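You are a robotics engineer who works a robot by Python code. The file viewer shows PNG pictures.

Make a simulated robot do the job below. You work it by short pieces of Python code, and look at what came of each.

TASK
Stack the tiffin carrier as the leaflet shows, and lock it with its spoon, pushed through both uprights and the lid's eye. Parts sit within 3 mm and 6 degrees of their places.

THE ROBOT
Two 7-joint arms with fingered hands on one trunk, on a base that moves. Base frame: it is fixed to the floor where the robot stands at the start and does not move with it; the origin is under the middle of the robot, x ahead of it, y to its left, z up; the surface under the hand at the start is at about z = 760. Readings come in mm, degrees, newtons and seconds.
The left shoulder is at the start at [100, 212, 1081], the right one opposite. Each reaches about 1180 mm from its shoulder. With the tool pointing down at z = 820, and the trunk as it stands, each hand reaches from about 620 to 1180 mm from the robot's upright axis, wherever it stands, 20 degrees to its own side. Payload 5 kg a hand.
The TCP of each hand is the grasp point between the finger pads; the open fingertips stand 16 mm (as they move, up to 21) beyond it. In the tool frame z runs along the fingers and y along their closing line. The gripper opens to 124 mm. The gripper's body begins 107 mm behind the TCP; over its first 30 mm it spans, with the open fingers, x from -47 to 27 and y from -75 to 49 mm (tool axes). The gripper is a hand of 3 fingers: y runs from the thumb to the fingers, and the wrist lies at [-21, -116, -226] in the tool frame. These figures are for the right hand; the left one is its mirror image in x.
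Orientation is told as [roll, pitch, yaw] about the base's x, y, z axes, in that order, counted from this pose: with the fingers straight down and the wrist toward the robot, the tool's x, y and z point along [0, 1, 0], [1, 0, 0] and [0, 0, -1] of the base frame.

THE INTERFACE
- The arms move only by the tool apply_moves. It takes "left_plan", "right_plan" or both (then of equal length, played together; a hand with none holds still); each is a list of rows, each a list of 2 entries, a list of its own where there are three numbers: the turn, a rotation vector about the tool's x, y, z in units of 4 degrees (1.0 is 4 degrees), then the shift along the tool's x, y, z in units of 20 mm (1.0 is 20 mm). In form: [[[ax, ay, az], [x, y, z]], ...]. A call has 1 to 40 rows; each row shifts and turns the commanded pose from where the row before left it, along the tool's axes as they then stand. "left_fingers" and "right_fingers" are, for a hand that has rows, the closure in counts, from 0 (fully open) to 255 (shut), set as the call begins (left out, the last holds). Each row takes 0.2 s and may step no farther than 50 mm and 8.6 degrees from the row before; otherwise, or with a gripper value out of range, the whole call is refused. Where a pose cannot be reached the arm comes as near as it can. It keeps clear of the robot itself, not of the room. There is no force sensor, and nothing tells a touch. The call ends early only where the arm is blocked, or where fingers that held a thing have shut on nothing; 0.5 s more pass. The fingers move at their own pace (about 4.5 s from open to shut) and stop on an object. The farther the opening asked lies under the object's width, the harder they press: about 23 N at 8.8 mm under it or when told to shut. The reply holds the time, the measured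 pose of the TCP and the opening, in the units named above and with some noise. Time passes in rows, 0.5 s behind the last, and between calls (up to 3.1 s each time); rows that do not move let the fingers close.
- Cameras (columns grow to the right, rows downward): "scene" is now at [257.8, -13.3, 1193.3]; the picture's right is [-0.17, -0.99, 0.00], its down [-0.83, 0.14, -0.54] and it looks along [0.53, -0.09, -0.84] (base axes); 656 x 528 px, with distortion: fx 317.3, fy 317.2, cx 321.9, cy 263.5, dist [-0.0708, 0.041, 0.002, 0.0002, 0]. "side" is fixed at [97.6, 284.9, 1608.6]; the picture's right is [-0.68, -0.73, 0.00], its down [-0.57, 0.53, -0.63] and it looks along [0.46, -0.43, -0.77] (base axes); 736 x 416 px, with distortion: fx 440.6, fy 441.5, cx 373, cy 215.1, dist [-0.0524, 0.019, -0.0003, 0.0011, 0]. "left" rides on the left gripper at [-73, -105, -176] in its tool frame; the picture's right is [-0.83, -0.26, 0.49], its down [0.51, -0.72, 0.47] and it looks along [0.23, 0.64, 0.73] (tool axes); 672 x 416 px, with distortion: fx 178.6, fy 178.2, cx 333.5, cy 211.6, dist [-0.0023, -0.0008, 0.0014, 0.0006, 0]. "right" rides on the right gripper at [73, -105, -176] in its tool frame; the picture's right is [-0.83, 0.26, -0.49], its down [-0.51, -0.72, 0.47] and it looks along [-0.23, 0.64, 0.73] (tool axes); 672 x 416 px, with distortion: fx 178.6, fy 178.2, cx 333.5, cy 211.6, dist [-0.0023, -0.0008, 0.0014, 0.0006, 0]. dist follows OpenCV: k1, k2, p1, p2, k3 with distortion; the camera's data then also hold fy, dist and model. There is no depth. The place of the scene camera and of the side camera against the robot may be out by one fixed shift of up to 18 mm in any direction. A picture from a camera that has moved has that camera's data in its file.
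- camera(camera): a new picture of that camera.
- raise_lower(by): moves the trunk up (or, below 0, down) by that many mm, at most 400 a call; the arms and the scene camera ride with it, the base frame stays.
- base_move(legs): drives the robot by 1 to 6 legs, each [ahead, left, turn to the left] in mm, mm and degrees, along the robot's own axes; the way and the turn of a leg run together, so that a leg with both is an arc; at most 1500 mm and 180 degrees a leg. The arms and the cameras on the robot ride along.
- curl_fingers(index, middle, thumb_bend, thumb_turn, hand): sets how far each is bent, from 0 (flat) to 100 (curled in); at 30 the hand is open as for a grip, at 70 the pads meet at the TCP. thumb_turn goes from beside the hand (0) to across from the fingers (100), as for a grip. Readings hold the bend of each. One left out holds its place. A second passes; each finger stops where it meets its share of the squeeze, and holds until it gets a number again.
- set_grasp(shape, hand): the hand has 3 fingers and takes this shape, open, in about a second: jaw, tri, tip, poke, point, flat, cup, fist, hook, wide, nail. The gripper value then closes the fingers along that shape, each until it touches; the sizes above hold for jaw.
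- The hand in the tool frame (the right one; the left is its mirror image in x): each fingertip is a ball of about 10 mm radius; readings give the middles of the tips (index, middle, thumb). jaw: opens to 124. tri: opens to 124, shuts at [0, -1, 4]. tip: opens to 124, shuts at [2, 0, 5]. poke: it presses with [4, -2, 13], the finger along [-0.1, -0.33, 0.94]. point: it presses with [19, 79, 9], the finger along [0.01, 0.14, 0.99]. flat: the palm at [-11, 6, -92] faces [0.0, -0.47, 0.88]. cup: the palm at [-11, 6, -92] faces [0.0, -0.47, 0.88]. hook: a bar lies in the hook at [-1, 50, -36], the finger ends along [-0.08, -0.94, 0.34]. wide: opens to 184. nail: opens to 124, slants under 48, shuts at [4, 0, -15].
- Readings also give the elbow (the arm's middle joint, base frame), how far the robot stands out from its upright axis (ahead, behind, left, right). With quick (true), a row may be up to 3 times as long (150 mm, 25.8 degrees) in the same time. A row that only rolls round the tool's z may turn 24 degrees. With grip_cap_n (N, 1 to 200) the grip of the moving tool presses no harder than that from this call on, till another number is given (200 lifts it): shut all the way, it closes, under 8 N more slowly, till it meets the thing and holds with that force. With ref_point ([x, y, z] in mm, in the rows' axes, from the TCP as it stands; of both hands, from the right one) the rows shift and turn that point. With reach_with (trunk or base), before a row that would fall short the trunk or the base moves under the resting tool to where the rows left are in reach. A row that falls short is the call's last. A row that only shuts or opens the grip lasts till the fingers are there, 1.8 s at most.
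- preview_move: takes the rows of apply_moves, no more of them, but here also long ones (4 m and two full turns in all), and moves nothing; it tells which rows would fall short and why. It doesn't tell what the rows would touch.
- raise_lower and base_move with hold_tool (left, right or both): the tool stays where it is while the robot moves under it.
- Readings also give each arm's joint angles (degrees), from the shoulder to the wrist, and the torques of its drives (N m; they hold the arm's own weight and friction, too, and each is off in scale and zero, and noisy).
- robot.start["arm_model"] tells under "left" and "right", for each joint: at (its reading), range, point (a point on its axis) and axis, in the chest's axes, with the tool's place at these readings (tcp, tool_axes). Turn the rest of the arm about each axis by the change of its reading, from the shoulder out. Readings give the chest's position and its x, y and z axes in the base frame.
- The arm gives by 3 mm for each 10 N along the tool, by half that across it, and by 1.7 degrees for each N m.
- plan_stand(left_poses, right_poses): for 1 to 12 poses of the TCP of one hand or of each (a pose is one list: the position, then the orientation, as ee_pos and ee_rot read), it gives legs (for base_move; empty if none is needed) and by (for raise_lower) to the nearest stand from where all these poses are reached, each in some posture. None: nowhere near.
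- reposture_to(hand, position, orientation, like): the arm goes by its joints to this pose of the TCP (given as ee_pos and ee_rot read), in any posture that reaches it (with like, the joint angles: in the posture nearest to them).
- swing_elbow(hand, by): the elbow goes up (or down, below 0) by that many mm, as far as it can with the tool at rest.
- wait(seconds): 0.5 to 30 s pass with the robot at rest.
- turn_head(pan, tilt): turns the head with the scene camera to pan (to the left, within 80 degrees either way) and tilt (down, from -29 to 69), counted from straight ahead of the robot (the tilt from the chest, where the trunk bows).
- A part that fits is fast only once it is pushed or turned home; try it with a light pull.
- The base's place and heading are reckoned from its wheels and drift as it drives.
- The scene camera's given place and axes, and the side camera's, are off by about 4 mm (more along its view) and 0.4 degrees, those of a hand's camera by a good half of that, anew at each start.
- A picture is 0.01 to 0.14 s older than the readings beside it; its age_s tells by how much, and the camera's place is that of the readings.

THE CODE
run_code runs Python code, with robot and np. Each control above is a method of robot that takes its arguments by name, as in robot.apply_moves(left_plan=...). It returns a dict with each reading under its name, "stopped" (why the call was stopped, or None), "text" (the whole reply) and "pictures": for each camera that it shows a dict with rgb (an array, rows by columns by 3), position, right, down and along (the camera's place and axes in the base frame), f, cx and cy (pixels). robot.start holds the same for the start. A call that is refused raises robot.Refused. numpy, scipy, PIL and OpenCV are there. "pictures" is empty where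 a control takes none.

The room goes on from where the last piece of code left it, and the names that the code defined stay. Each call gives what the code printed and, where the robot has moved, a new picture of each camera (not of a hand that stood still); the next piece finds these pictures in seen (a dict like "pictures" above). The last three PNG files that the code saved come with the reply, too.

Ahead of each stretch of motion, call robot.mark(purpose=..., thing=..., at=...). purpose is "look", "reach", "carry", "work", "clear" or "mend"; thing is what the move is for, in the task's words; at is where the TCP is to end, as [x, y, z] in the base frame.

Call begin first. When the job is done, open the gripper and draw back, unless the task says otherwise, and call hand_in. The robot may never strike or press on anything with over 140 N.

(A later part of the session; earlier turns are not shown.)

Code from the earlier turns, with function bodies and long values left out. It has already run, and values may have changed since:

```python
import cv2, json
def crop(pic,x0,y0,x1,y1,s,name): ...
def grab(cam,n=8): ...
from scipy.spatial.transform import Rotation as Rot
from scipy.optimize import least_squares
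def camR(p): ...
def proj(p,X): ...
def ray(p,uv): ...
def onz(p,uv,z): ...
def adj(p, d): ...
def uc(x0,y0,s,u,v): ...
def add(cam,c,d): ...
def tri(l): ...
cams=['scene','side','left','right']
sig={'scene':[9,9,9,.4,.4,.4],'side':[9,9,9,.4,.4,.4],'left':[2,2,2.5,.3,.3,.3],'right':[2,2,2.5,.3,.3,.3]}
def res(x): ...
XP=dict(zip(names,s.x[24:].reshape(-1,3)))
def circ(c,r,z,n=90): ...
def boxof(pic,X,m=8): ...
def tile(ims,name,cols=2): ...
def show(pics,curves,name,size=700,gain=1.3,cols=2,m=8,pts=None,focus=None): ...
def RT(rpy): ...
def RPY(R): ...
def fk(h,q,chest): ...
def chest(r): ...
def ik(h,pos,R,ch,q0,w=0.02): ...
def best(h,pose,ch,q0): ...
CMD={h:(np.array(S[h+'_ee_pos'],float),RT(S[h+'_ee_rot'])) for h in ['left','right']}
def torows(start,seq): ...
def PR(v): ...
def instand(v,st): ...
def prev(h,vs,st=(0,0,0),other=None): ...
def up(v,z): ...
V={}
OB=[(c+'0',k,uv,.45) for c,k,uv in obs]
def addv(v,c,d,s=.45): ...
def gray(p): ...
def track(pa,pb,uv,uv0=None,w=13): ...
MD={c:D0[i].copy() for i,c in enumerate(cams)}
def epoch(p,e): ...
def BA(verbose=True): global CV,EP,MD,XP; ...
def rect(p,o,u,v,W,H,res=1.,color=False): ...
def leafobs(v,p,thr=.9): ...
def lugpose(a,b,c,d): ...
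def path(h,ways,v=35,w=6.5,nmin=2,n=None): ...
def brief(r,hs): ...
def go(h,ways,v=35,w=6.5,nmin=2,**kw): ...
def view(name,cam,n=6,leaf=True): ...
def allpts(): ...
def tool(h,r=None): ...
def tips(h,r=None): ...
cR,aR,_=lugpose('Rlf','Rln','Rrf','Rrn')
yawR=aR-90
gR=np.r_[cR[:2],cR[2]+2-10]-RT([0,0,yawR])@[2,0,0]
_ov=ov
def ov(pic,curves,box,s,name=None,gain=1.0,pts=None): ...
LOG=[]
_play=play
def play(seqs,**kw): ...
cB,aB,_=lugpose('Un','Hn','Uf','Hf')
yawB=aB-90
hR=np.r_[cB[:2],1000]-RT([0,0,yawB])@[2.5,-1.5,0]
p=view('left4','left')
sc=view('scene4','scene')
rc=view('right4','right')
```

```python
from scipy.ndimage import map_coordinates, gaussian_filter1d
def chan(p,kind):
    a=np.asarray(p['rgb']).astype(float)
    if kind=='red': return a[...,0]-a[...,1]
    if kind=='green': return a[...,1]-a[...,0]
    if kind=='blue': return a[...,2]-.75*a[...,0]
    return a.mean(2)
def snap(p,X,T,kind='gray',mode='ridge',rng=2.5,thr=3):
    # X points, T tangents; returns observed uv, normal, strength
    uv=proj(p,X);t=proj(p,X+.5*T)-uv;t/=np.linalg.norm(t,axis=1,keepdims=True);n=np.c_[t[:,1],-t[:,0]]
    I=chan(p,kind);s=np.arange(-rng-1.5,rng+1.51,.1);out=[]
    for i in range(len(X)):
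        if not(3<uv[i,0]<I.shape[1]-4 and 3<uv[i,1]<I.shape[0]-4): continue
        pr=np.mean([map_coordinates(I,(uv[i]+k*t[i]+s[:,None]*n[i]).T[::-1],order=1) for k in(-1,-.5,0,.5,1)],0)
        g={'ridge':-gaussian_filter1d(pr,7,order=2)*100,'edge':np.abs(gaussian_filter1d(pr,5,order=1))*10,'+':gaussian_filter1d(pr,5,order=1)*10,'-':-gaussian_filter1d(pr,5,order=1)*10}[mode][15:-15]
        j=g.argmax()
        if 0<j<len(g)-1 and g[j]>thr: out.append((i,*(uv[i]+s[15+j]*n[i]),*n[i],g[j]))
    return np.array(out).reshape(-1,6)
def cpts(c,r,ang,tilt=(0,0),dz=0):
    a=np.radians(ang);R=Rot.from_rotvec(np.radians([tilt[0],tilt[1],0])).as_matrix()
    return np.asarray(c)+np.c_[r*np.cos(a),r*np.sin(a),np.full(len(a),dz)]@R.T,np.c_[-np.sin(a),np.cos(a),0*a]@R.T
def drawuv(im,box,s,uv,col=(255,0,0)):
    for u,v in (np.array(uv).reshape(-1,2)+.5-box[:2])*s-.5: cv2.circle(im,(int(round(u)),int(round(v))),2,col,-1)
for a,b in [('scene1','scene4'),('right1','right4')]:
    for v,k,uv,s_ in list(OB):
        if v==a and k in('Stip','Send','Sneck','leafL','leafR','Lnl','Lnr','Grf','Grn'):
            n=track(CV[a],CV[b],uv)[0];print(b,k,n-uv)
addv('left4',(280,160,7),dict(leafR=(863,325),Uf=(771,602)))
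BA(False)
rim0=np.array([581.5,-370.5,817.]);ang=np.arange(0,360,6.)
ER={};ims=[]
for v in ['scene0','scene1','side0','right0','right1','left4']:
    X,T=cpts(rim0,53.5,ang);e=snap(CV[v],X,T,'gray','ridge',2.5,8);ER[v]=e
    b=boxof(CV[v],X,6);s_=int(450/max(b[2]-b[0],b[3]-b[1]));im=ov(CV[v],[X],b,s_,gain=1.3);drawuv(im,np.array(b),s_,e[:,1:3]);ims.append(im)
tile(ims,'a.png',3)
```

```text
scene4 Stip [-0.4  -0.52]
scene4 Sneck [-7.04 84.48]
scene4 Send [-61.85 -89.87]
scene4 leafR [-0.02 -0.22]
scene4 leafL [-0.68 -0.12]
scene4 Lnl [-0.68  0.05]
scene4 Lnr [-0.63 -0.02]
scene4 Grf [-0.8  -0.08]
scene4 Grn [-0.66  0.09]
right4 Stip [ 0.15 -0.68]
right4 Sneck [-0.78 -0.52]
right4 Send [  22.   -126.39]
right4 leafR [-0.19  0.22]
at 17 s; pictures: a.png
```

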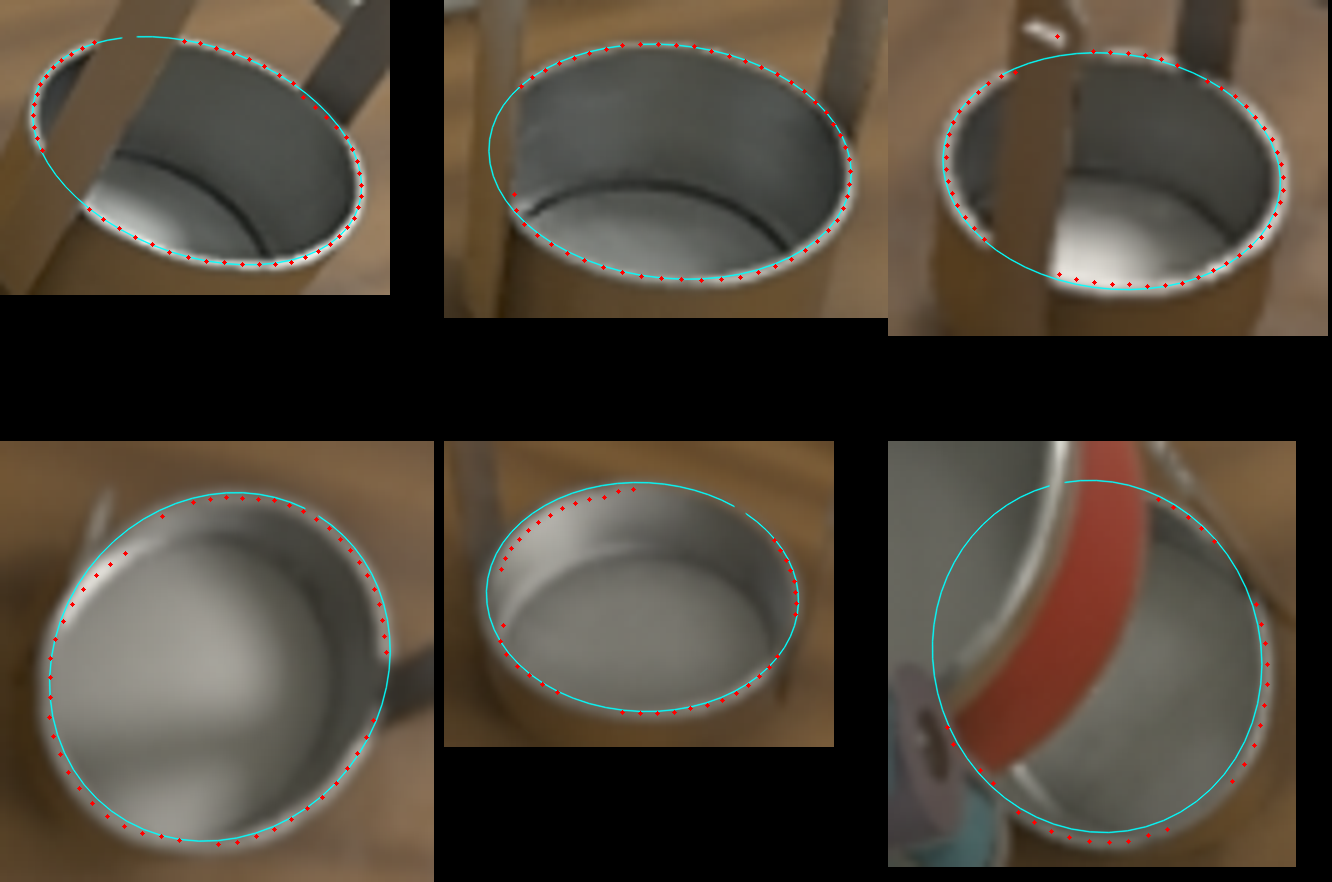

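```python
PM={'B':np.array([581.5,-370.5,817.]),'rr':np.array([53.5])}   # model parameters
PS={}  # priors name:(mean,sig)
CU=[]  # (view, fun(PM)->X, uv, normal or None, sigma, tag)
for v,e in ER.items():
    a=ang[e[:,0].astype(int)];k=np.ones(len(e),bool)
    if v=='right1': k=~((a>15)&(a<140))
    if v=='right0': k=~((a>20)&(a<95))
    if v=='left4': k=(a>160)&(a<335)
    CU.append((v,lambda m,a=a[k]:cpts(m['B'],m['rr'][0],a)[0],e[k,1:3],e[k,3:5],.5,'B'))
def BA(verbose=True):
    global XP,MD,CV,EP
    vs=list(V);cnt={}
    for o in OB: cnt[o[1]]=cnt.get(o[1],0)+1
    ns=sorted(k for k in cnt if cnt[k]>1);ix={n:i for i,n in enumerate(ns)}
    X0=np.array([XP[n] if n in XP else tri([(CV[v],uv) for v,k,uv,_ in OB if k==n]) for n in ns])
    G={v:[o for o in OB if o[0]==v and o[1] in ix] for v in vs}
    GI={v:(np.array([ix[o[1]] for o in g],int),np.array([o[2] for o in g]),np.array([o[3] for o in g])) for v,g in G.items() if g}
    nv=len(vs);o1=27+6*nv;o2=o1+3*len(ns);mk=list(PM);mo=np.cumsum([0]+[len(PM[k]) for k in mk])+o2
    NS=np.array([[.8,.8,.8,.1,.1,.1] if V[v]['cam'] in('left','right') else [.6,.6,.6,.1,.1,.1] if V[v]['cam']=='scene' else [.01]*3+[.001]*3 for v in vs])
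    cache={}
    def cv_(x):
        D=x[:24].reshape(4,6);N=x[27:o1].reshape(nv,6);C={}
        for j,v in enumerate(vs):
            d=D[cams.index(V[v]['cam'])]+N[j];key=(v,d.tobytes(),x[24:27].tobytes())
            if key not in cache:
                q=adj(V[v]['pic'],d);cache[key]=epoch(q,x[24:27]) if V[v]['ep']==0 else q
            C[v]=cache[key]
        return C
    def cres(c,C,m):
        d=proj(C[c[0]],c[1](m))-c[2];return (d*c[3]).sum(1) if c[3] is not None else d.ravel()
    def f(x):
        C=cv_(x);X=x[o1:o2].reshape(-1,3);m={k:x[mo[i]:mo[i+1]] for i,k in enumerate(mk)}
        r=[((proj(C[v],X[i])-uv)/s[:,None]).ravel() for v,(i,uv,s) in GI.items()]+[cres(c,C,m)/c[4] for c in CU]+[(m[k]-a)/b for k,(a,b) in PS.items()]
        return np.r_[np.concatenate(r),np.ravel([x[6*i:6*i+6]/sig[c] for i,c in enumerate(cams)]),x[24:27]/[4,4,.4],(x[27:o1].reshape(nv,6)/NS).ravel()]
    s=least_squares(f,np.r_[np.ravel([MD[c] for c in cams]),EP,np.ravel([V[v].get('N',np.zeros(6)) for v in vs]),X0.ravel(),np.concatenate([PM[k] for k in mk])],loss='soft_l1',f_scale=1.2,max_nfev=12)
    CV=cv_(s.x);MD={c:s.x[6*i:6*i+6] for i,c in enumerate(cams)};EP=s.x[24:27];XP=dict(zip(ns,s.x[o1:o2].reshape(-1,3)))
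    for j,v in enumerate(vs): V[v]['N']=s.x[27+6*j:33+6*j]
    for i,k in enumerate(mk): PM[k]=s.x[mo[i]:mo[i+1]]
    print(MD,EP);print(PM)
    if verbose:
        print({v:round(float(np.sqrt(np.mean((proj(CV[v],np.array([XP[ns[j]] for j in i]))-uv)**2))),2) for v,(i,uv,s_) in GI.items()})
        print([(c[0],c[5],round(float(np.sqrt(np.mean(cres(c,CV,PM)**2))),2)) for c in CU])
        print({v:V[v]['N'].round(2).tolist() for v in vs})
        print('; '.join(n+str(XP[n]) for n in ns if n[0]!='_'))
def body(T,L): return T[:3]+np.atleast_2d(L)@(Rot.from_rotvec(np.radians([T[3],T[4],0]))*Rot.from_euler('z',T[5],degrees=True)).as_matrix().T
# tin frame: x ahead (across the lugs), y left (along the lugs)
def lug(m,sx,sy): return [sx*m['lug'][0],sy*m['lug'][1],m['lug'][2]]
PM.update(T4=np.array([581.5,-370.5,1010,0,0,12.]),band=np.array([55.2,-9,-47.]),lug=np.array([14.7,66.5,-2.]))
PS.update(band=(np.array([55.2,-9,-47.]),np.array([1,3,3.])),lug=(np.array([14.7,66.5,-2.]),np.array([.3,.5,1.5])))
def tinsnap(v,key,arcs,col='red',rng=3):
    ims=[];allE=[];T_=PM[key];p=CV[v];cur=[]
    for kind,(a0,a1) in arcs:
        a=np.arange(a0,a1,5.)
        fn={'rim':lambda m,a:cpts(m[key][:3],m['rr'][0],a,m[key][3:5]),'up':lambda m,a:cpts(m[key][:3],m['band'][0],a,m[key][3:5],m['band'][1]),'lo':lambda m,a:cpts(m[key][:3],m['band'][0],a,m[key][3:5],m['band'][2] if col=='red' else m['gband'][0])}[kind]
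        X,T=fn(PM,a);e=snap(p,X,T,'gray' if kind=='rim' else col,'ridge' if kind=='rim' else 'edge',rng,5);cur.append(X)
        if len(e): CU.append((v,lambda m,a=a[e[:,0].astype(int)],fn=fn:fn(m,a)[0],e[:,1:3],e[:,3:5],.5,key));allE.append(e[:,1:3])
    b=boxof(p,np.vstack([circ(T_,66,T_[2]),circ(T_,55,T_[2]-55)]),4);s_=int(680/max(b[2]-b[0],b[3]-b[1]))
    im=ov(p,cur,b,s_,gain=1.3,pts=body(T_,[lug(PM,i,j) for i in(1,-1) for j in(1,-1)]));drawuv(im,np.array(b),s_,np.vstack(allE),(0,0,255));return im
def lugobs(v,key,c,d,s=.5):
    ks=list(d);CU.append((v,lambda m:body(m[key],[lug(m,*k) for k in ks]),np.array([uc(*c,*d[k]) for k in ks]),None,s,key+'l'))
lugobs('left4','T4',(280,160,7),{(1,-1):(670,352),(-1,-1):(750,496)})
lugobs('scene4','T4',(310,20,6),{(1,1):(197,86),(-1,1):(260,143),(-1,-1):(817,50)})
lugobs('right4','T4',(150,90,7),{(1,1):(245,228),(-1,1):(164,303)})
arcs4={'left4':[('rim',(205,360)),('rim',(0,25)),('up',(215,255)),('lo',(215,290))],'scene4':[('up',(125,180)),('lo',(100,205)),('rim',(50,80)),('rim',(125,180))],'right4':[('up',(210,260)),('lo',(135,165)),('lo',(205,270)),('rim',(215,345)),('rim',(110,170))]}
for it in range(2):
    CU[:]=[c for c in CU if c[5]!='T4']
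    ims=[tinsnap(v,'T4',a,rng=3.5-1.5*it) for v,a in arcs4.items()];BA(it==1)
tile(ims,'a.png',2)
```

```text
{'scene': array([-5.3 ,  9.56,  2.96, -0.34,  0.1 ,  0.67]), 'side': array([-4.78,  6.66,  0.96,  0.06,  0.15,  0.25]), 'left': array([-3.03,  0.45,  3.1 , -0.06,  0.11,  0.11]), 'right': array([ 2.99,  0.63, -0.09,  0.01,  0.16, -0.19])} [ 0.86 -1.35  0.03]
{'B': array([ 581.19, -370.5 ,  816.9 ]), 'rr': array([53.74]), 'T4': array([ 581.71, -371.21, 1010.28,    0.14,    0.04,   11.95]), 'band': array([ 55.08,  -8.92, -46.85]), 'lug': array([14.71, 66.47, -1.96])}
{'scene': array([-3.39,  9.23,  2.16, -0.36,  0.25,  0.46]), 'side': array([-3.95,  8.93,  0.46,  0.22,  0.21,  0.17]), 'left': array([-2.01,  0.23,  3.58,  0.02,  0.23,  0.  ]), 'right': array([ 3.34,  0.36, -0.25, -0.07,  0.33, -0.28])} [ 0.58 -1.11  0.03]
{'B': array([ 580.22, -372.82,  818.  ]), 'rr': array([53.49]), 'T4': array([ 580.94, -374.3 , 1012.41,   -0.2 ,   -0.22,   10.78]), 'band': array([ 54.48,  -8.93, -46.78]), 'lug': array([14.65, 65.93, -1.4 ])}
{'scene0': 0.25, 'side0': 0.22, 'left0': 0.1, 'right0': 0.23, 'scene1': 0.28, 'left1': 0.09, 'right1': 0.22, 'left2': 0.12, 'left3': 0.05, 'left4': 0.21, 'scene4': 0.13, 'right4': 0.15}
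[('scene0', 'B', 0.23), ('scene1', 'B', 0.31), ('side0', 'B', 0.38), ('right0', 'B', 0.29), ('right1', 'B', 0.45), ('left4', 'B', 0.16), ('left4', 'T4l', 0.39), ('scene4', 'T4l', 0.48), ('right4', 'T4l', 0.23), ('left4', 'T4', 0.42), ('left4', 'T4', 1.18), ('left4', 'T4', 0.3), ('left4', 'T4', 0.2), ('scene4', 'T4', 0.08), ('scene4', 'T4', 0.07), ('scene4', 'T4', 1.11), ('scene4', 'T4', 0.22), ('right4', 'T4', 0.1), ('right4', 'T4', 0.15), ('right4', 'T4', 0.31), ('right4', 'T4', 0.48), ('right4', 'T4', 0.69)]
{'scene0': [-0.09, 0.16, -0.06, -0.03, 0.02, 0.02], 'side0': [-0.0, 0.0, 0.0, 0.0, 0.0, 0.0], 'left0': [-0.62, 0.04, 0.03, 0.0, 0.02, -0.06], 'right0': [1.45, 0.1, 0.01, -0.05, -0.03, 0.02], 'scene1': [-0.26, -0.11, 0.14, 0.01, -0.0, 0.02], 'left1': [-0.28, 0.8, 0.06, 0.02, 0.07, 0.03], 'right1': [0.03, 0.22, -0.33, 0.08, 0.01, -0.04], 'left2': [0.27, -0.38, 0.42, -0.11, -0.12, -0.05], 'left3': [-0.1, -0.18, -0.48, 0.02, 0.03, -0.03], 'left4': [0.42, -0.08, 0.2, 0.05, 0.0, 0.18], 'scene4': [0.36, -0.02, -0.07, 0.0, 0.0, -0.01], 'right4': [-0.62, -0.27, 0.29, -0.02, 0.04, -0.01]}
Glf[544.51 258.45 796.34]; Gln[517.24 270.35 798.15]; Grf[487.85 138.35 796.79]; Grn[461.59 151.44 795.65]; Hf[ 592.74 -429.72  920.23]; Hn[ 565.96 -312.38  921.06]; Lfl[678.67  44.56 771.71]; Lfr[675.38  15.7  772.32]; Lnl[547.81  61.48 773.27]; Lnr[543.56  31.77 774.58]; Rlf[831.56 184.36 814.03]; Rln[805.26 197.56 815.63]; Rrf[767.6   66.28 815.95]; Rrn[742.19  80.47 815.98]; Send[ 435.94 -200.15  786.58]; Sneck[ 481.33 -194.37  783.81]; Stip[ 615.41 -169.71  784.11]; Uf[ 593.83 -429.18  936.99]; Un[ 569.63 -315.18  936.21]; leafL[689.9  -47.76 764.84]; leafR[ 753.94 -463.01  765.91]
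at 17 s; pictures: a.png
```

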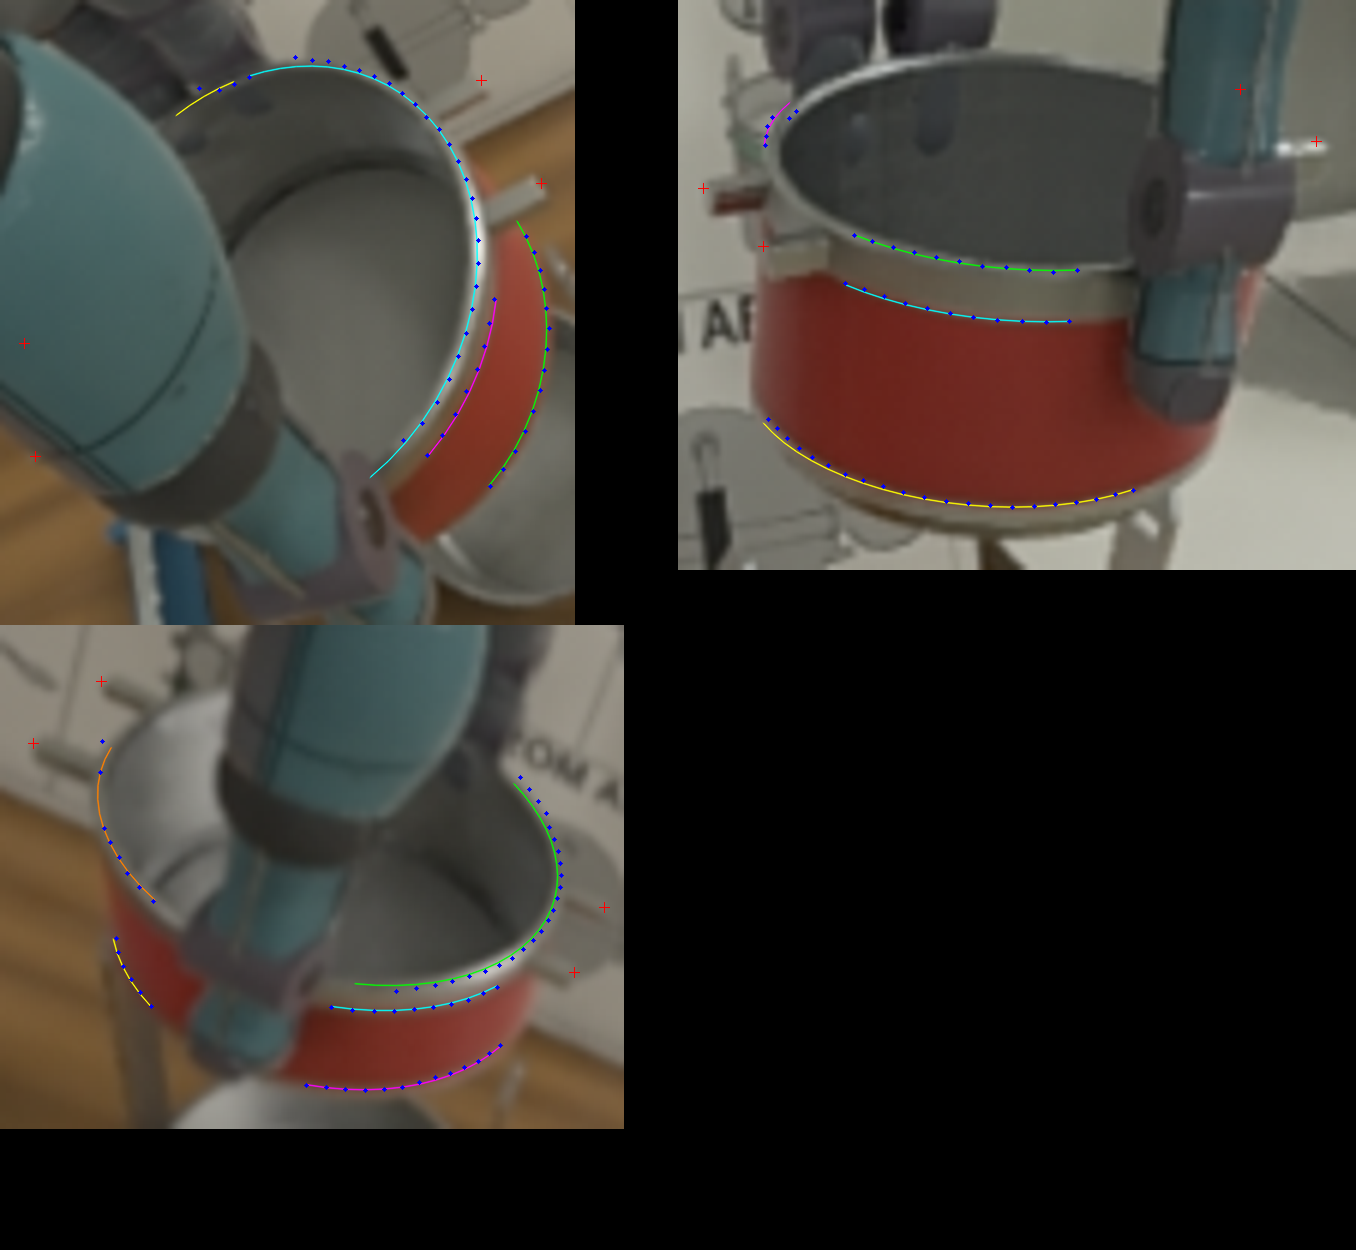

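```python
_ls=least_squares
def gn(f,x,loss=None,f_scale=1.2,max_nfev=8,**k):
    x=x.astype(float).copy()
    for it in range(5):
        r0=f(x);J=np.empty((len(r0),len(x)))
        for i in range(len(x)):
            y=x.copy();y[i]+=1e-3;J[:,i]=(f(y)-r0)/1e-3
        d=np.zeros(len(x))
        for k_ in range(8):
            w=1/np.sqrt(1+((r0+J@d)/f_scale)**2);H=(J*w[:,None]).T@J+1e-6*np.eye(len(x));d=-np.linalg.solve(H,(J*w[:,None]).T@r0)
        x+=d
        if np.abs(d).max()<.15: break
    class O: pass
    o=O();o.x=x;o.fun=f(x);o.H=H;gn.last=o;return o
def least_squares(f,x,**k): return gn(f,x,**k) if k.get('loss') else _ls(f,x,**k)
PM['U']=np.array([12.,59.,20.,3.]);PS['U']=(np.array([12.,59.,20.,3.]),np.array([3,2,2,.5]))
def upt(m,sx,sy,so,z):
    u=m['U'];z=np.atleast_1d(z);L=np.c_[np.full(len(z),sx*u[2]/2),np.full(len(z),sy*(u[1]+so*u[3]/2)),z-m['B'][2]]
    return body(np.r_[m['B'],0,0,u[0]],L)
def upsnap(v,zr={1:(830,918),-1:(830,918)},rng=2):
    p=CV[v];cur=[];E=[]
    for sy,(z0,z1) in zr.items():
        z=np.arange(z0,z1,5.);cs=[(sx,so) for sx in(1,-1) for so in(1,-1)]
        c0=upt(PM,0,sy,0,880)[0]-p['position']
        an=[np.cross(c0,upt(PM,sx,sy,so,880)[0]-p['position'])[2] for sx,so in cs]
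        for sx,so in(cs[np.argmin(an)],cs[np.argmax(an)]):
            X=upt(PM,sx,sy,so,z);e=snap(p,X,np.tile([0,0,1.],(len(z),1)),'gray','edge',rng,6);cur.append(X)
            if len(e): CU.append((v,lambda m,a=(sx,sy,so,z[e[:,0].astype(int)]):upt(m,*a),e[:,1:3],e[:,3:5],.5,'U'));E.append(e[:,1:3])
    b=boxof(p,np.vstack(cur),12);s_=int(600/max(b[2]-b[0],b[3]-b[1]));im=ov(p,cur,b,s_,gain=1.3);drawuv(im,np.array(b),s_,np.vstack(E),(0,0,255));return im
ims=[upsnap(v) for v in['scene0','scene1','side0']]
# uprights seen edge-on
for v,sy,c,u,z in [('right0',1,(110,220,6),(846,262),925),('right1',-1,(65,140,7),(1310,367),922),('left4',-1,(280,160,7),(798,643),915)]:
    X=upt(PM,0,sy,0,[z,z+5]);t=np.diff(proj(CV[v],X),axis=0)[0];t/=np.linalg.norm(t)
    CU.append((v,lambda m,sy=sy,z=z:upt(m,0,sy,0,z),np.array([uc(*c,*u)]),np.array([[t[1],-t[0]]]),.25,'Ue'))
BA(False);tile(ims,'a.png',3);print(CMD['left'][0],RPY(CMD['left'][1]))
```

```text
{'scene': array([-3.44,  9.54,  1.88, -0.36,  0.19,  0.52]), 'side': array([-3.49,  8.83,  0.17,  0.19,  0.18,  0.24]), 'left': array([-2.  ,  0.28,  3.07,  0.01,  0.17,  0.07]), 'right': array([ 3.18,  0.76, -0.24, -0.06,  0.27, -0.21])} [ 0.53 -1.06  0.01]
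{'B': array([ 579.74, -372.07,  817.93]), 'rr': array([53.51]), 'T4': array([ 580.68, -374.11, 1012.21,   -0.12,   -0.22,   10.78]), 'band': array([ 54.5 ,  -8.94, -46.81]), 'lug': array([14.65, 65.96, -1.41]), 'U': array([12.29, 58.61, 20.69,  3.07])}
[ 583.63 -372.96 1000.  ] [ 0.    0.   12.04]
at 17 s; pictures: a.png
```

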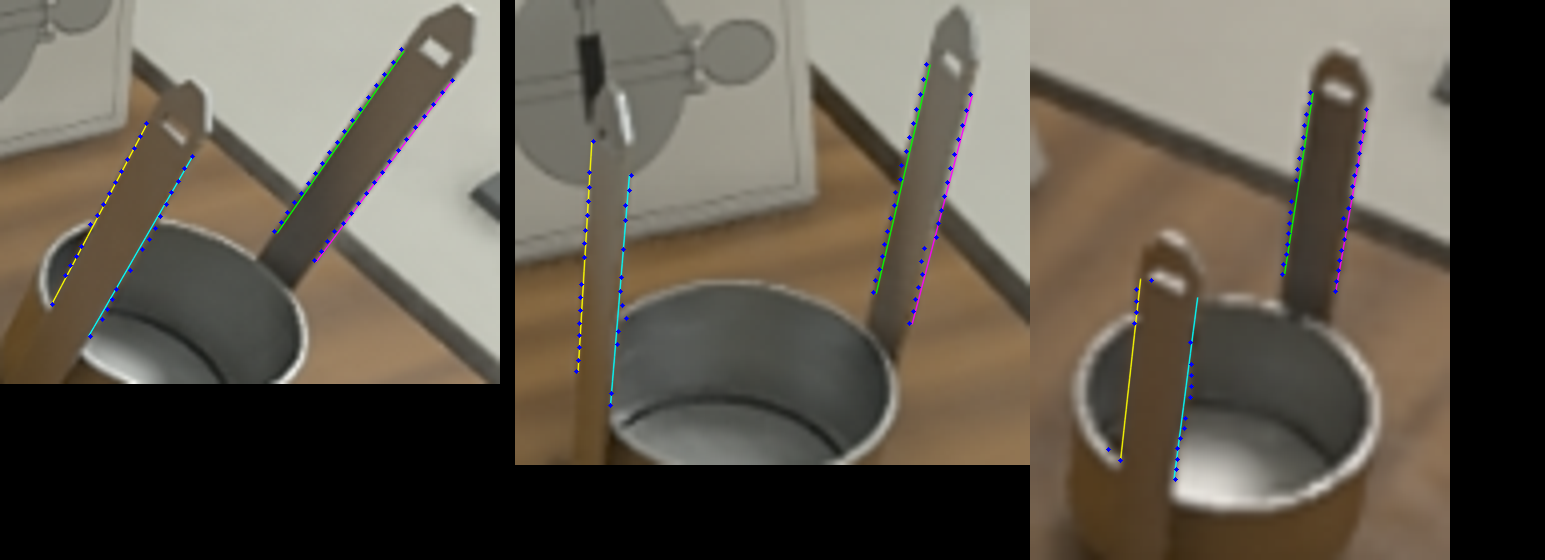

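```python
def handfor(h,T,Tn):
    # hand pose that takes the held body from T to Tn
    M=lambda T:(Rot.from_rotvec(np.radians([T[3],T[4],0]))*Rot.from_euler('z',T[5],degrees=True)).as_matrix()
    dR=M(Tn)@M(T).T;P_,R_=CMD[h];return np.r_[np.array(Tn[:3])+dR@(P_-T[:3]),RPY(dR@R_)]
T=PM['T4'];w1=handfor('left',T,[580.2,-372.1,1000,T[3],T[4],12.3]);w2=w1.copy();w2[2]-=58;print(w1,w2)
robot.mark(purpose='carry',thing='red tin',at=[w2[0],w2[1],857])
r=go('left',[w1,w2],v=11)
p=view('left5','left');sc=view('scene5','scene');rc=view('right5','right')
PM['T5']=np.array([580.2,-372.1,942,0,0,12.3])
def carrier():
    return [np.vstack([upt(PM,1,sy,0,[818,925]),upt(PM,.4,sy,0,937),upt(PM,-.4,sy,0,937),upt(PM,-1,sy,0,[925,818])]) for sy in(1,-1)]
lg=lambda T_:body(T_,[lug(PM,i,j) for i in(1,-1) for j in(1,-1)])
ov(p,[],(280,160,440,340),7,'a.png',1.3,lg(PM['T5']));
ov(sc,[],(310,40,470,210),7,'b.png',1.3,lg(PM['T5']));
ov(rc,[],(150,110,300,250),7,'c.png',1.3,lg(PM['T5']));
```

```text
[ 583.12 -370.88  987.79   -0.01    0.     13.56] [ 583.12 -370.88  929.79   -0.01    0.     13.56]
stopped None t 19.7
left [582.5, -373.1, 928.8] [0.0, -0.1, 13.5] w 106.0 tips [[-8.4, 57.7, 4.9], [14.4, 57.9, 4.4], [-0.5, -68.3, 4.5]] 
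  q [139.1, 9.7, -93.7, 104.2, 66.2, -96.6, 106.6] tq [45.07, 1.94, 24.15, -4.94, -1.91, -0.34, 0.21] elb [457.5, 65.9, 1182.2] chest [-25.6, -190.2, 1091.8]
  meas-cmd [-0.62 -2.22 -0.99] [ 0.01 -0.1  -0.06]
leaf pts 11
leaf pts 10
leaf pts 8
at 20 s; pictures: scene, left, side, a.png, b.png, c.png
```

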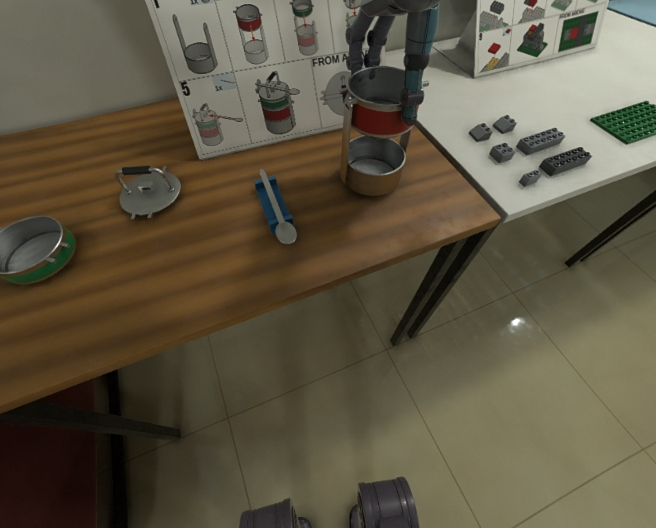

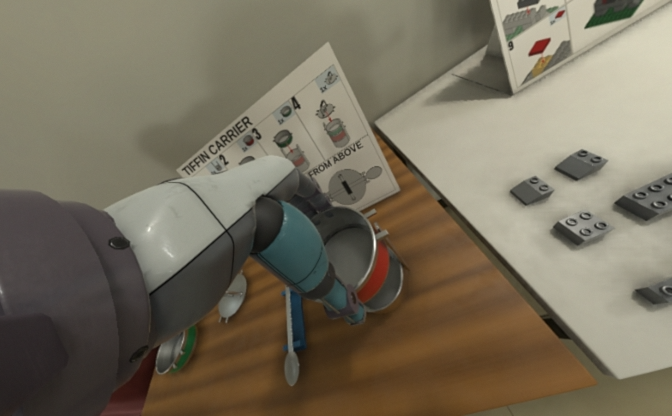

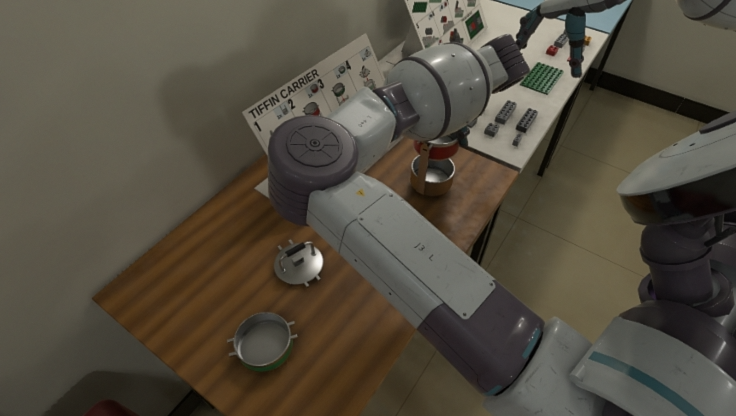

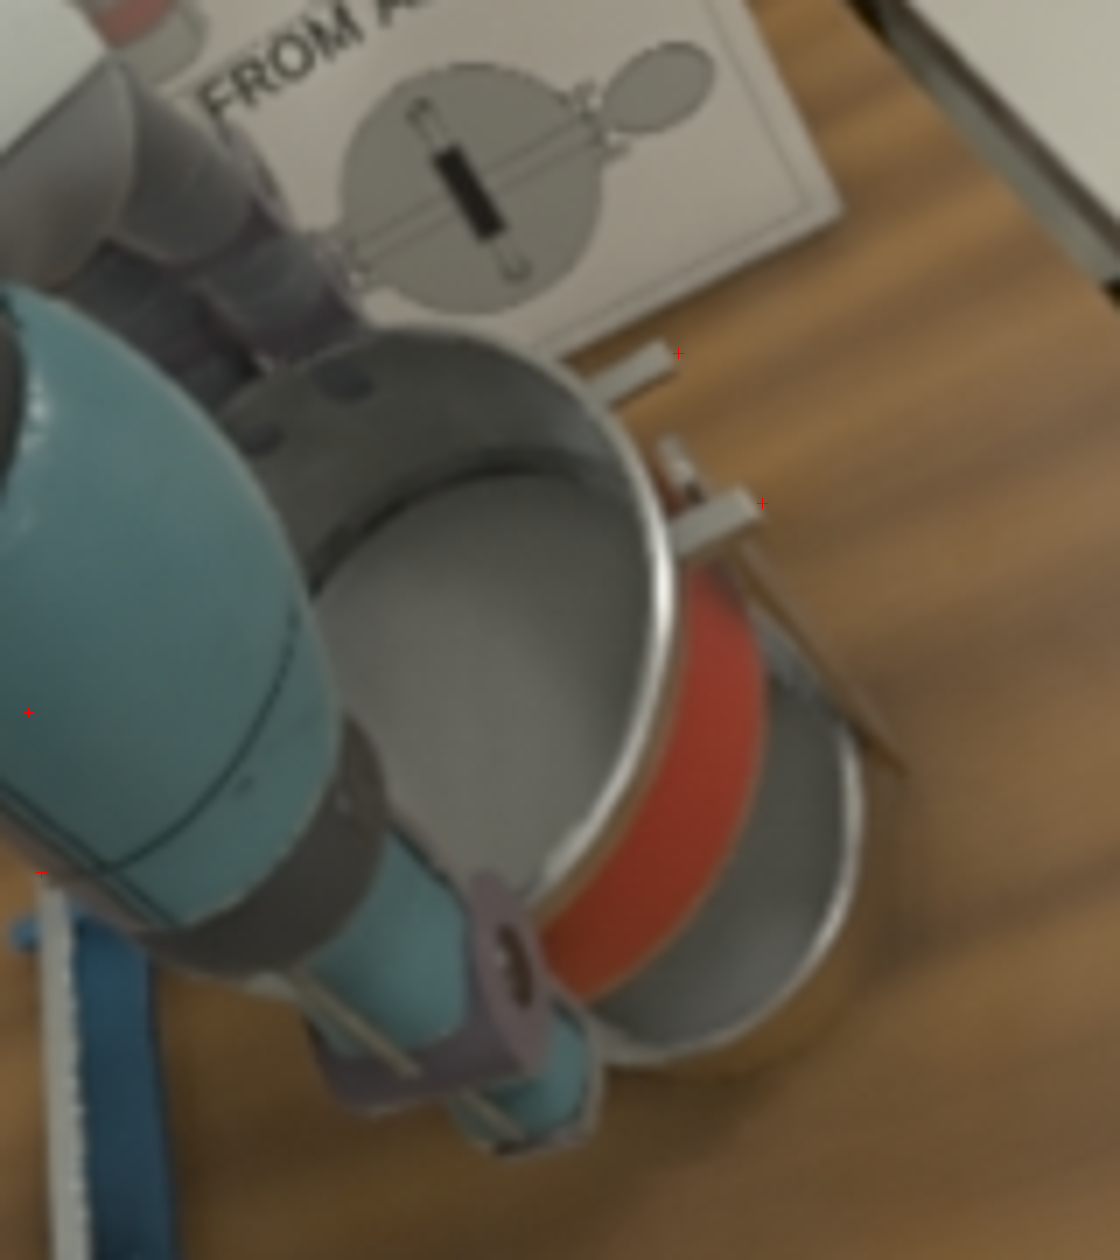

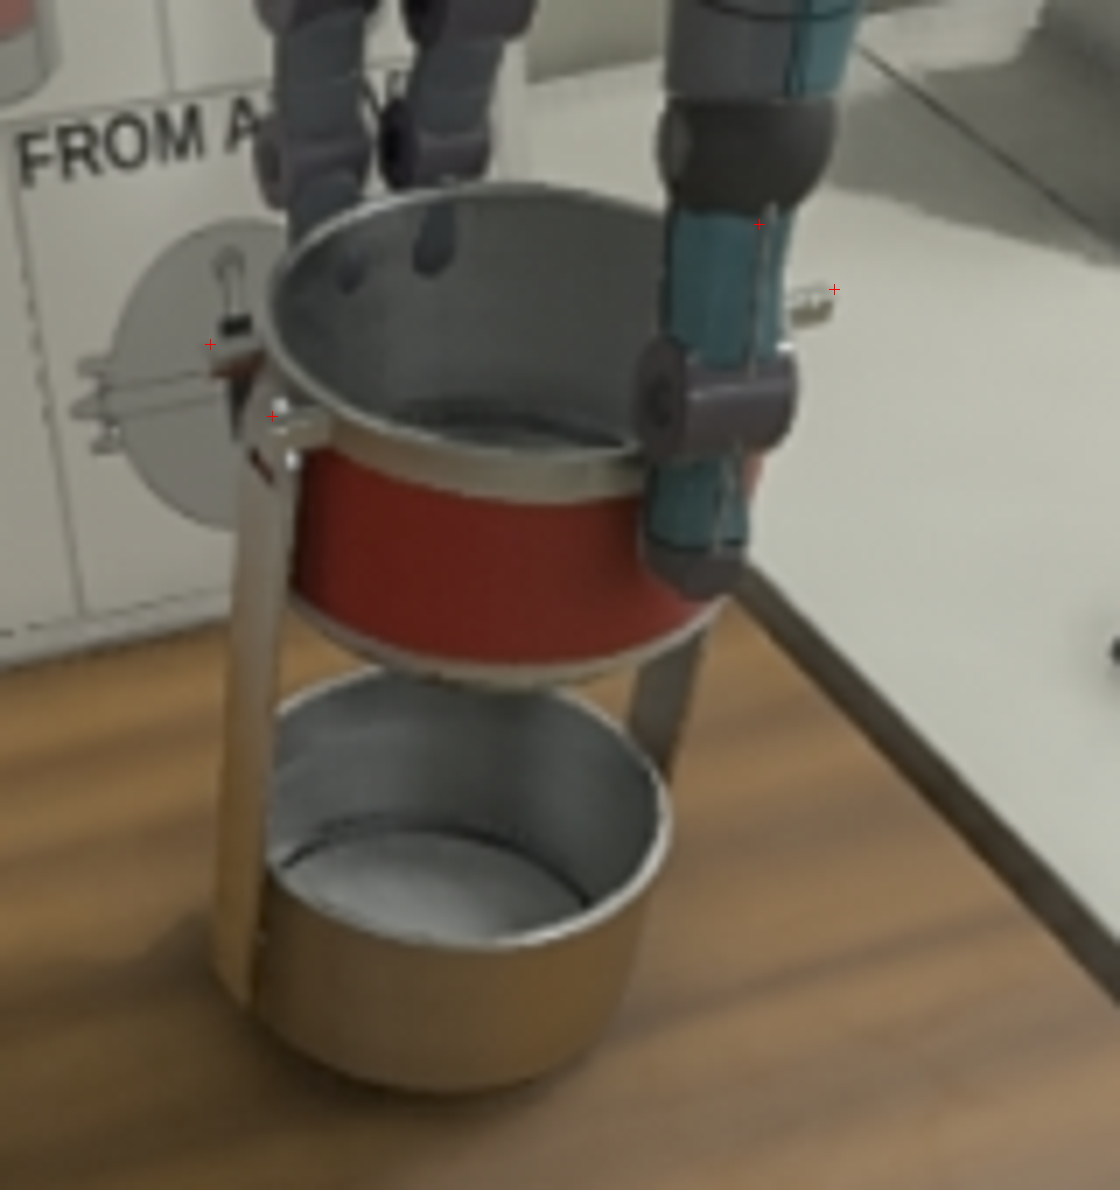

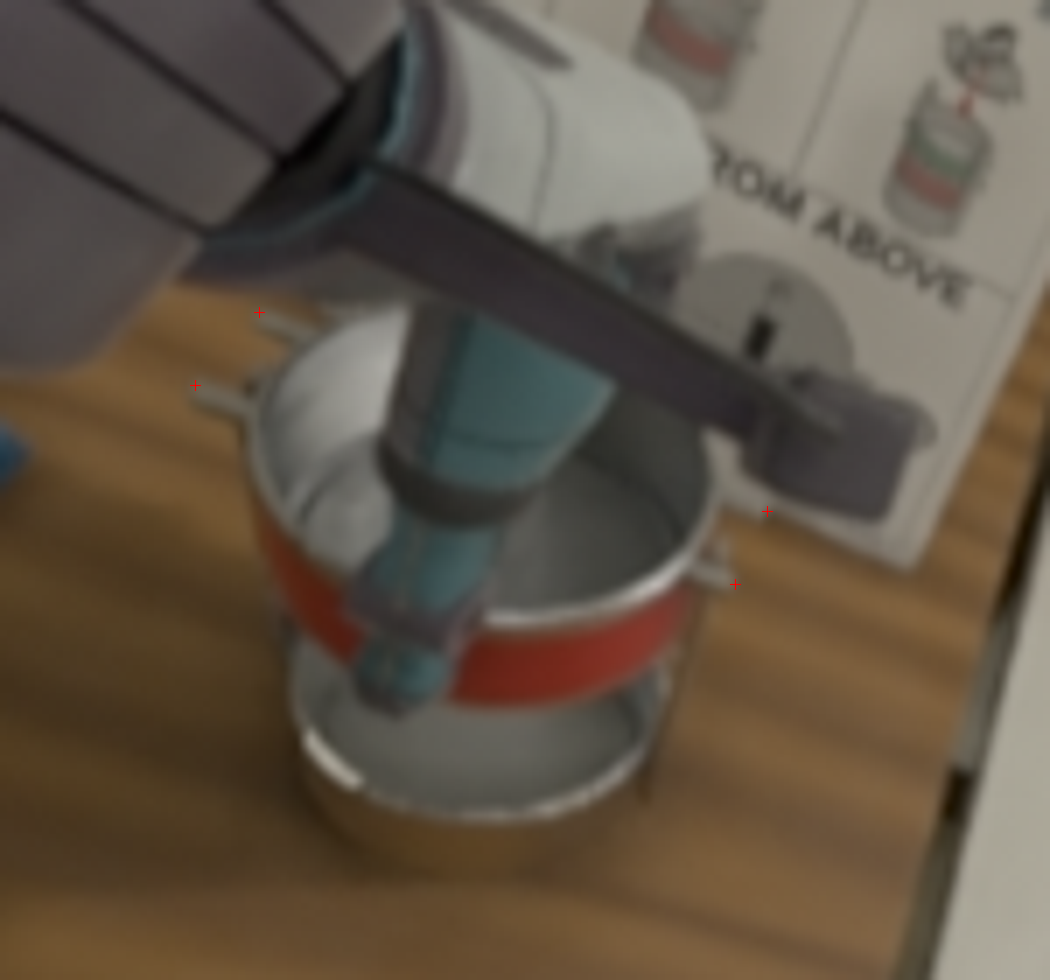

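```python
lugobs('left5','T5',(280,160,7),{(1,-1):(670,352),(-1,-1):(750,496)})
lugobs('scene5','T5',(310,40,7),{(1,1):(210,352),(-1,-1):(831,291)})
lugobs('right5','T5',(150,110,7),{(1,1):(261,316),(-1,1):(197,389),(-1,-1):(733,579)})
def basesnap(v,a0,a1,key='B'):
    a=np.arange(a0,a1,6.);X,T=cpts(PM[key][:3],53.5,a);e=snap(CV[v],X,T,'gray','ridge',2.5,6)
    if len(e): CU.append((v,lambda m,a=a[e[:,0].astype(int)]:cpts(m[key][:3],m['rr'][0],a)[0],e[:,1:3],e[:,3:5],.5,key))
basesnap('left5',160,260);basesnap('scene5',120,270);basesnap('right5',140,265)
arcs5={'left5':[('rim',(205,340)),('up',(215,255)),('lo',(215,265))],'scene5':[('up',(125,180)),('lo',(125,205)),('rim',(-15,80)),('rim',(125,180))],'right5':[('up',(210,260)),('lo',(135,165)),('lo',(205,270)),('rim',(215,300))]}
ims=[tinsnap(v,'T5',a,rng=2.5) for v,a in arcs5.items()];BA(False)
T=PM['T5']
ov(CV['scene4'],[cpts(PM['T4'][:3],54.5,np.arange(100,220,5),dz=-51)[0],cpts(PM['T4'][:3],50,np.arange(100,220,5),dz=-55)[0]],(340,50,440,110),13,'a.png',1.3);
```

```text
{'scene': array([-3.71,  9.4 ,  2.05, -0.34,  0.24,  0.51]), 'side': array([-4.03,  9.44,  0.31,  0.24,  0.22,  0.24]), 'left': array([-1.96,  0.25,  3.37,  0.02,  0.22,  0.03]), 'right': array([ 3.05,  0.53, -0.24, -0.04,  0.32, -0.24])} [ 0.35 -0.94 -0.  ]
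{'B': array([ 579.69, -372.24,  818.31]), 'rr': array([53.56]), 'T4': array([ 580.56, -374.21, 1012.41,   -0.26,    0.01,   10.71]), 'band': array([ 54.3 ,  -9.02, -46.74]), 'lug': array([14.54, 65.75, -1.19]), 'U': array([12.28, 58.61, 20.69,  3.07]), 'T5': array([ 580.58, -371.35,  941.16,   -0.94,    0.13,   12.44])}
at 20 s; pictures: a.png
```

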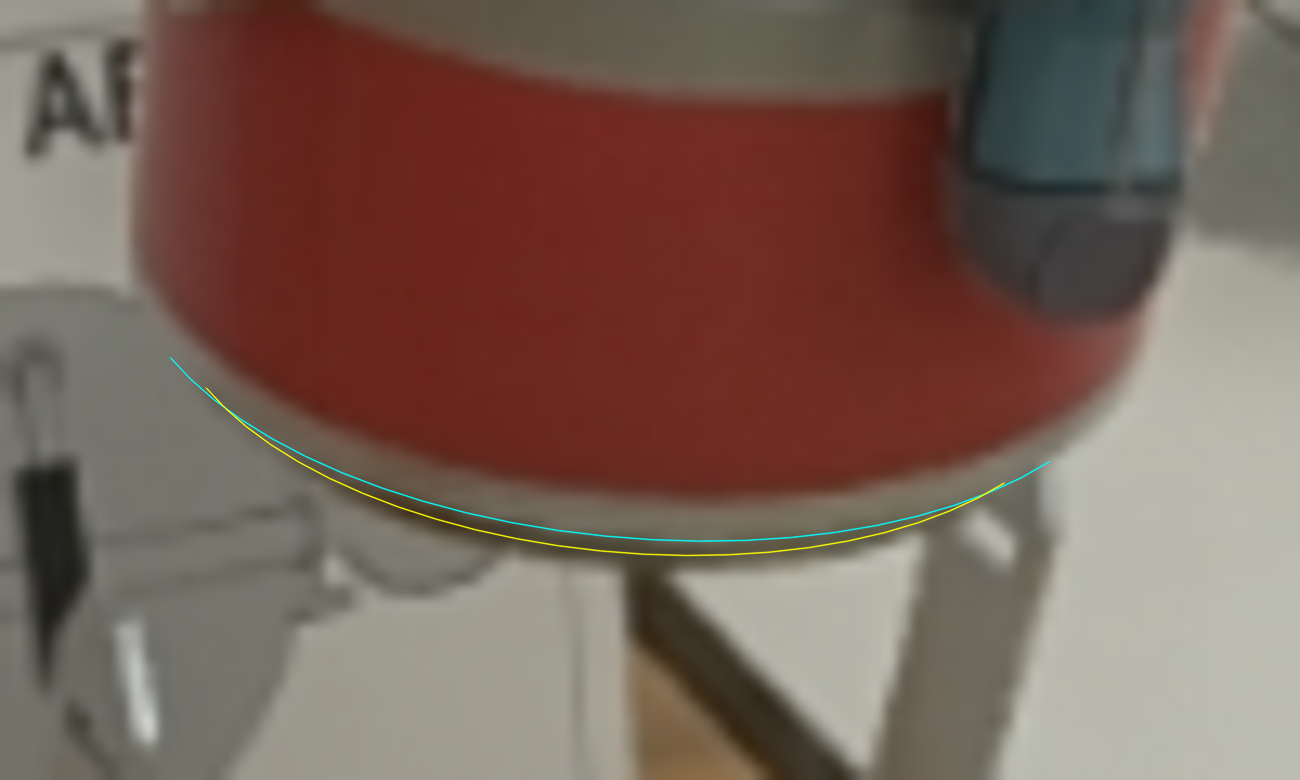

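```python
w1=handfor('left',T,[579.9,-372.0,868.5,T[3],T[4],12.3]);w0=w1.copy();w0[2]=CMD['left'][0][2]-14
robot.mark(purpose='carry',thing='red tin',at=list(w1[:3]))
r=go('left',[w0,w1],v=10)
p=view('left6','left');sc=view('scene6','scene');rc=view('right6','right')
PM['T6']=np.array([579.9,-372.0,869.3,0,0,12.3])
ov(p,[],(280,160,440,340),7,'a.png',1.3,lg(PM['T6']));
ov(sc,[cpts(PM['T6'][:3],53.5,np.arange(-30,200,5))[0],cpts(PM['B'],54.5,np.arange(120,160,5))[0]],(310,60,450,210),8,'b.png',1.3,lg(PM['T6']));
```

```text
stopped None t 21.9
left [581.3, -373.2, 858.3] [0.0, -0.2, 13.5] w 105.5 tips [[-8.4, 57.7, 4.9], [15.6, 58.2, 4.7], [-0.5, -67.1, 4.3]] 
  q [134.4, 9.1, -97.5, 104.9, 60.9, -94.4, 109.6] tq [45.82, 0.52, 22.52, -3.98, -1.69, -0.46, 0.15] elb [465.7, 60.6, 1143.6] chest [-25.8, -190.8, 1092.0]
  meas-cmd [-1.15 -1.66  1.17] [ 0.01 -0.2   0.08]
leaf pts 13
leaf pts 6
leaf pts 14
at 22 s; pictures: scene, left, side, a.png, b.png
```

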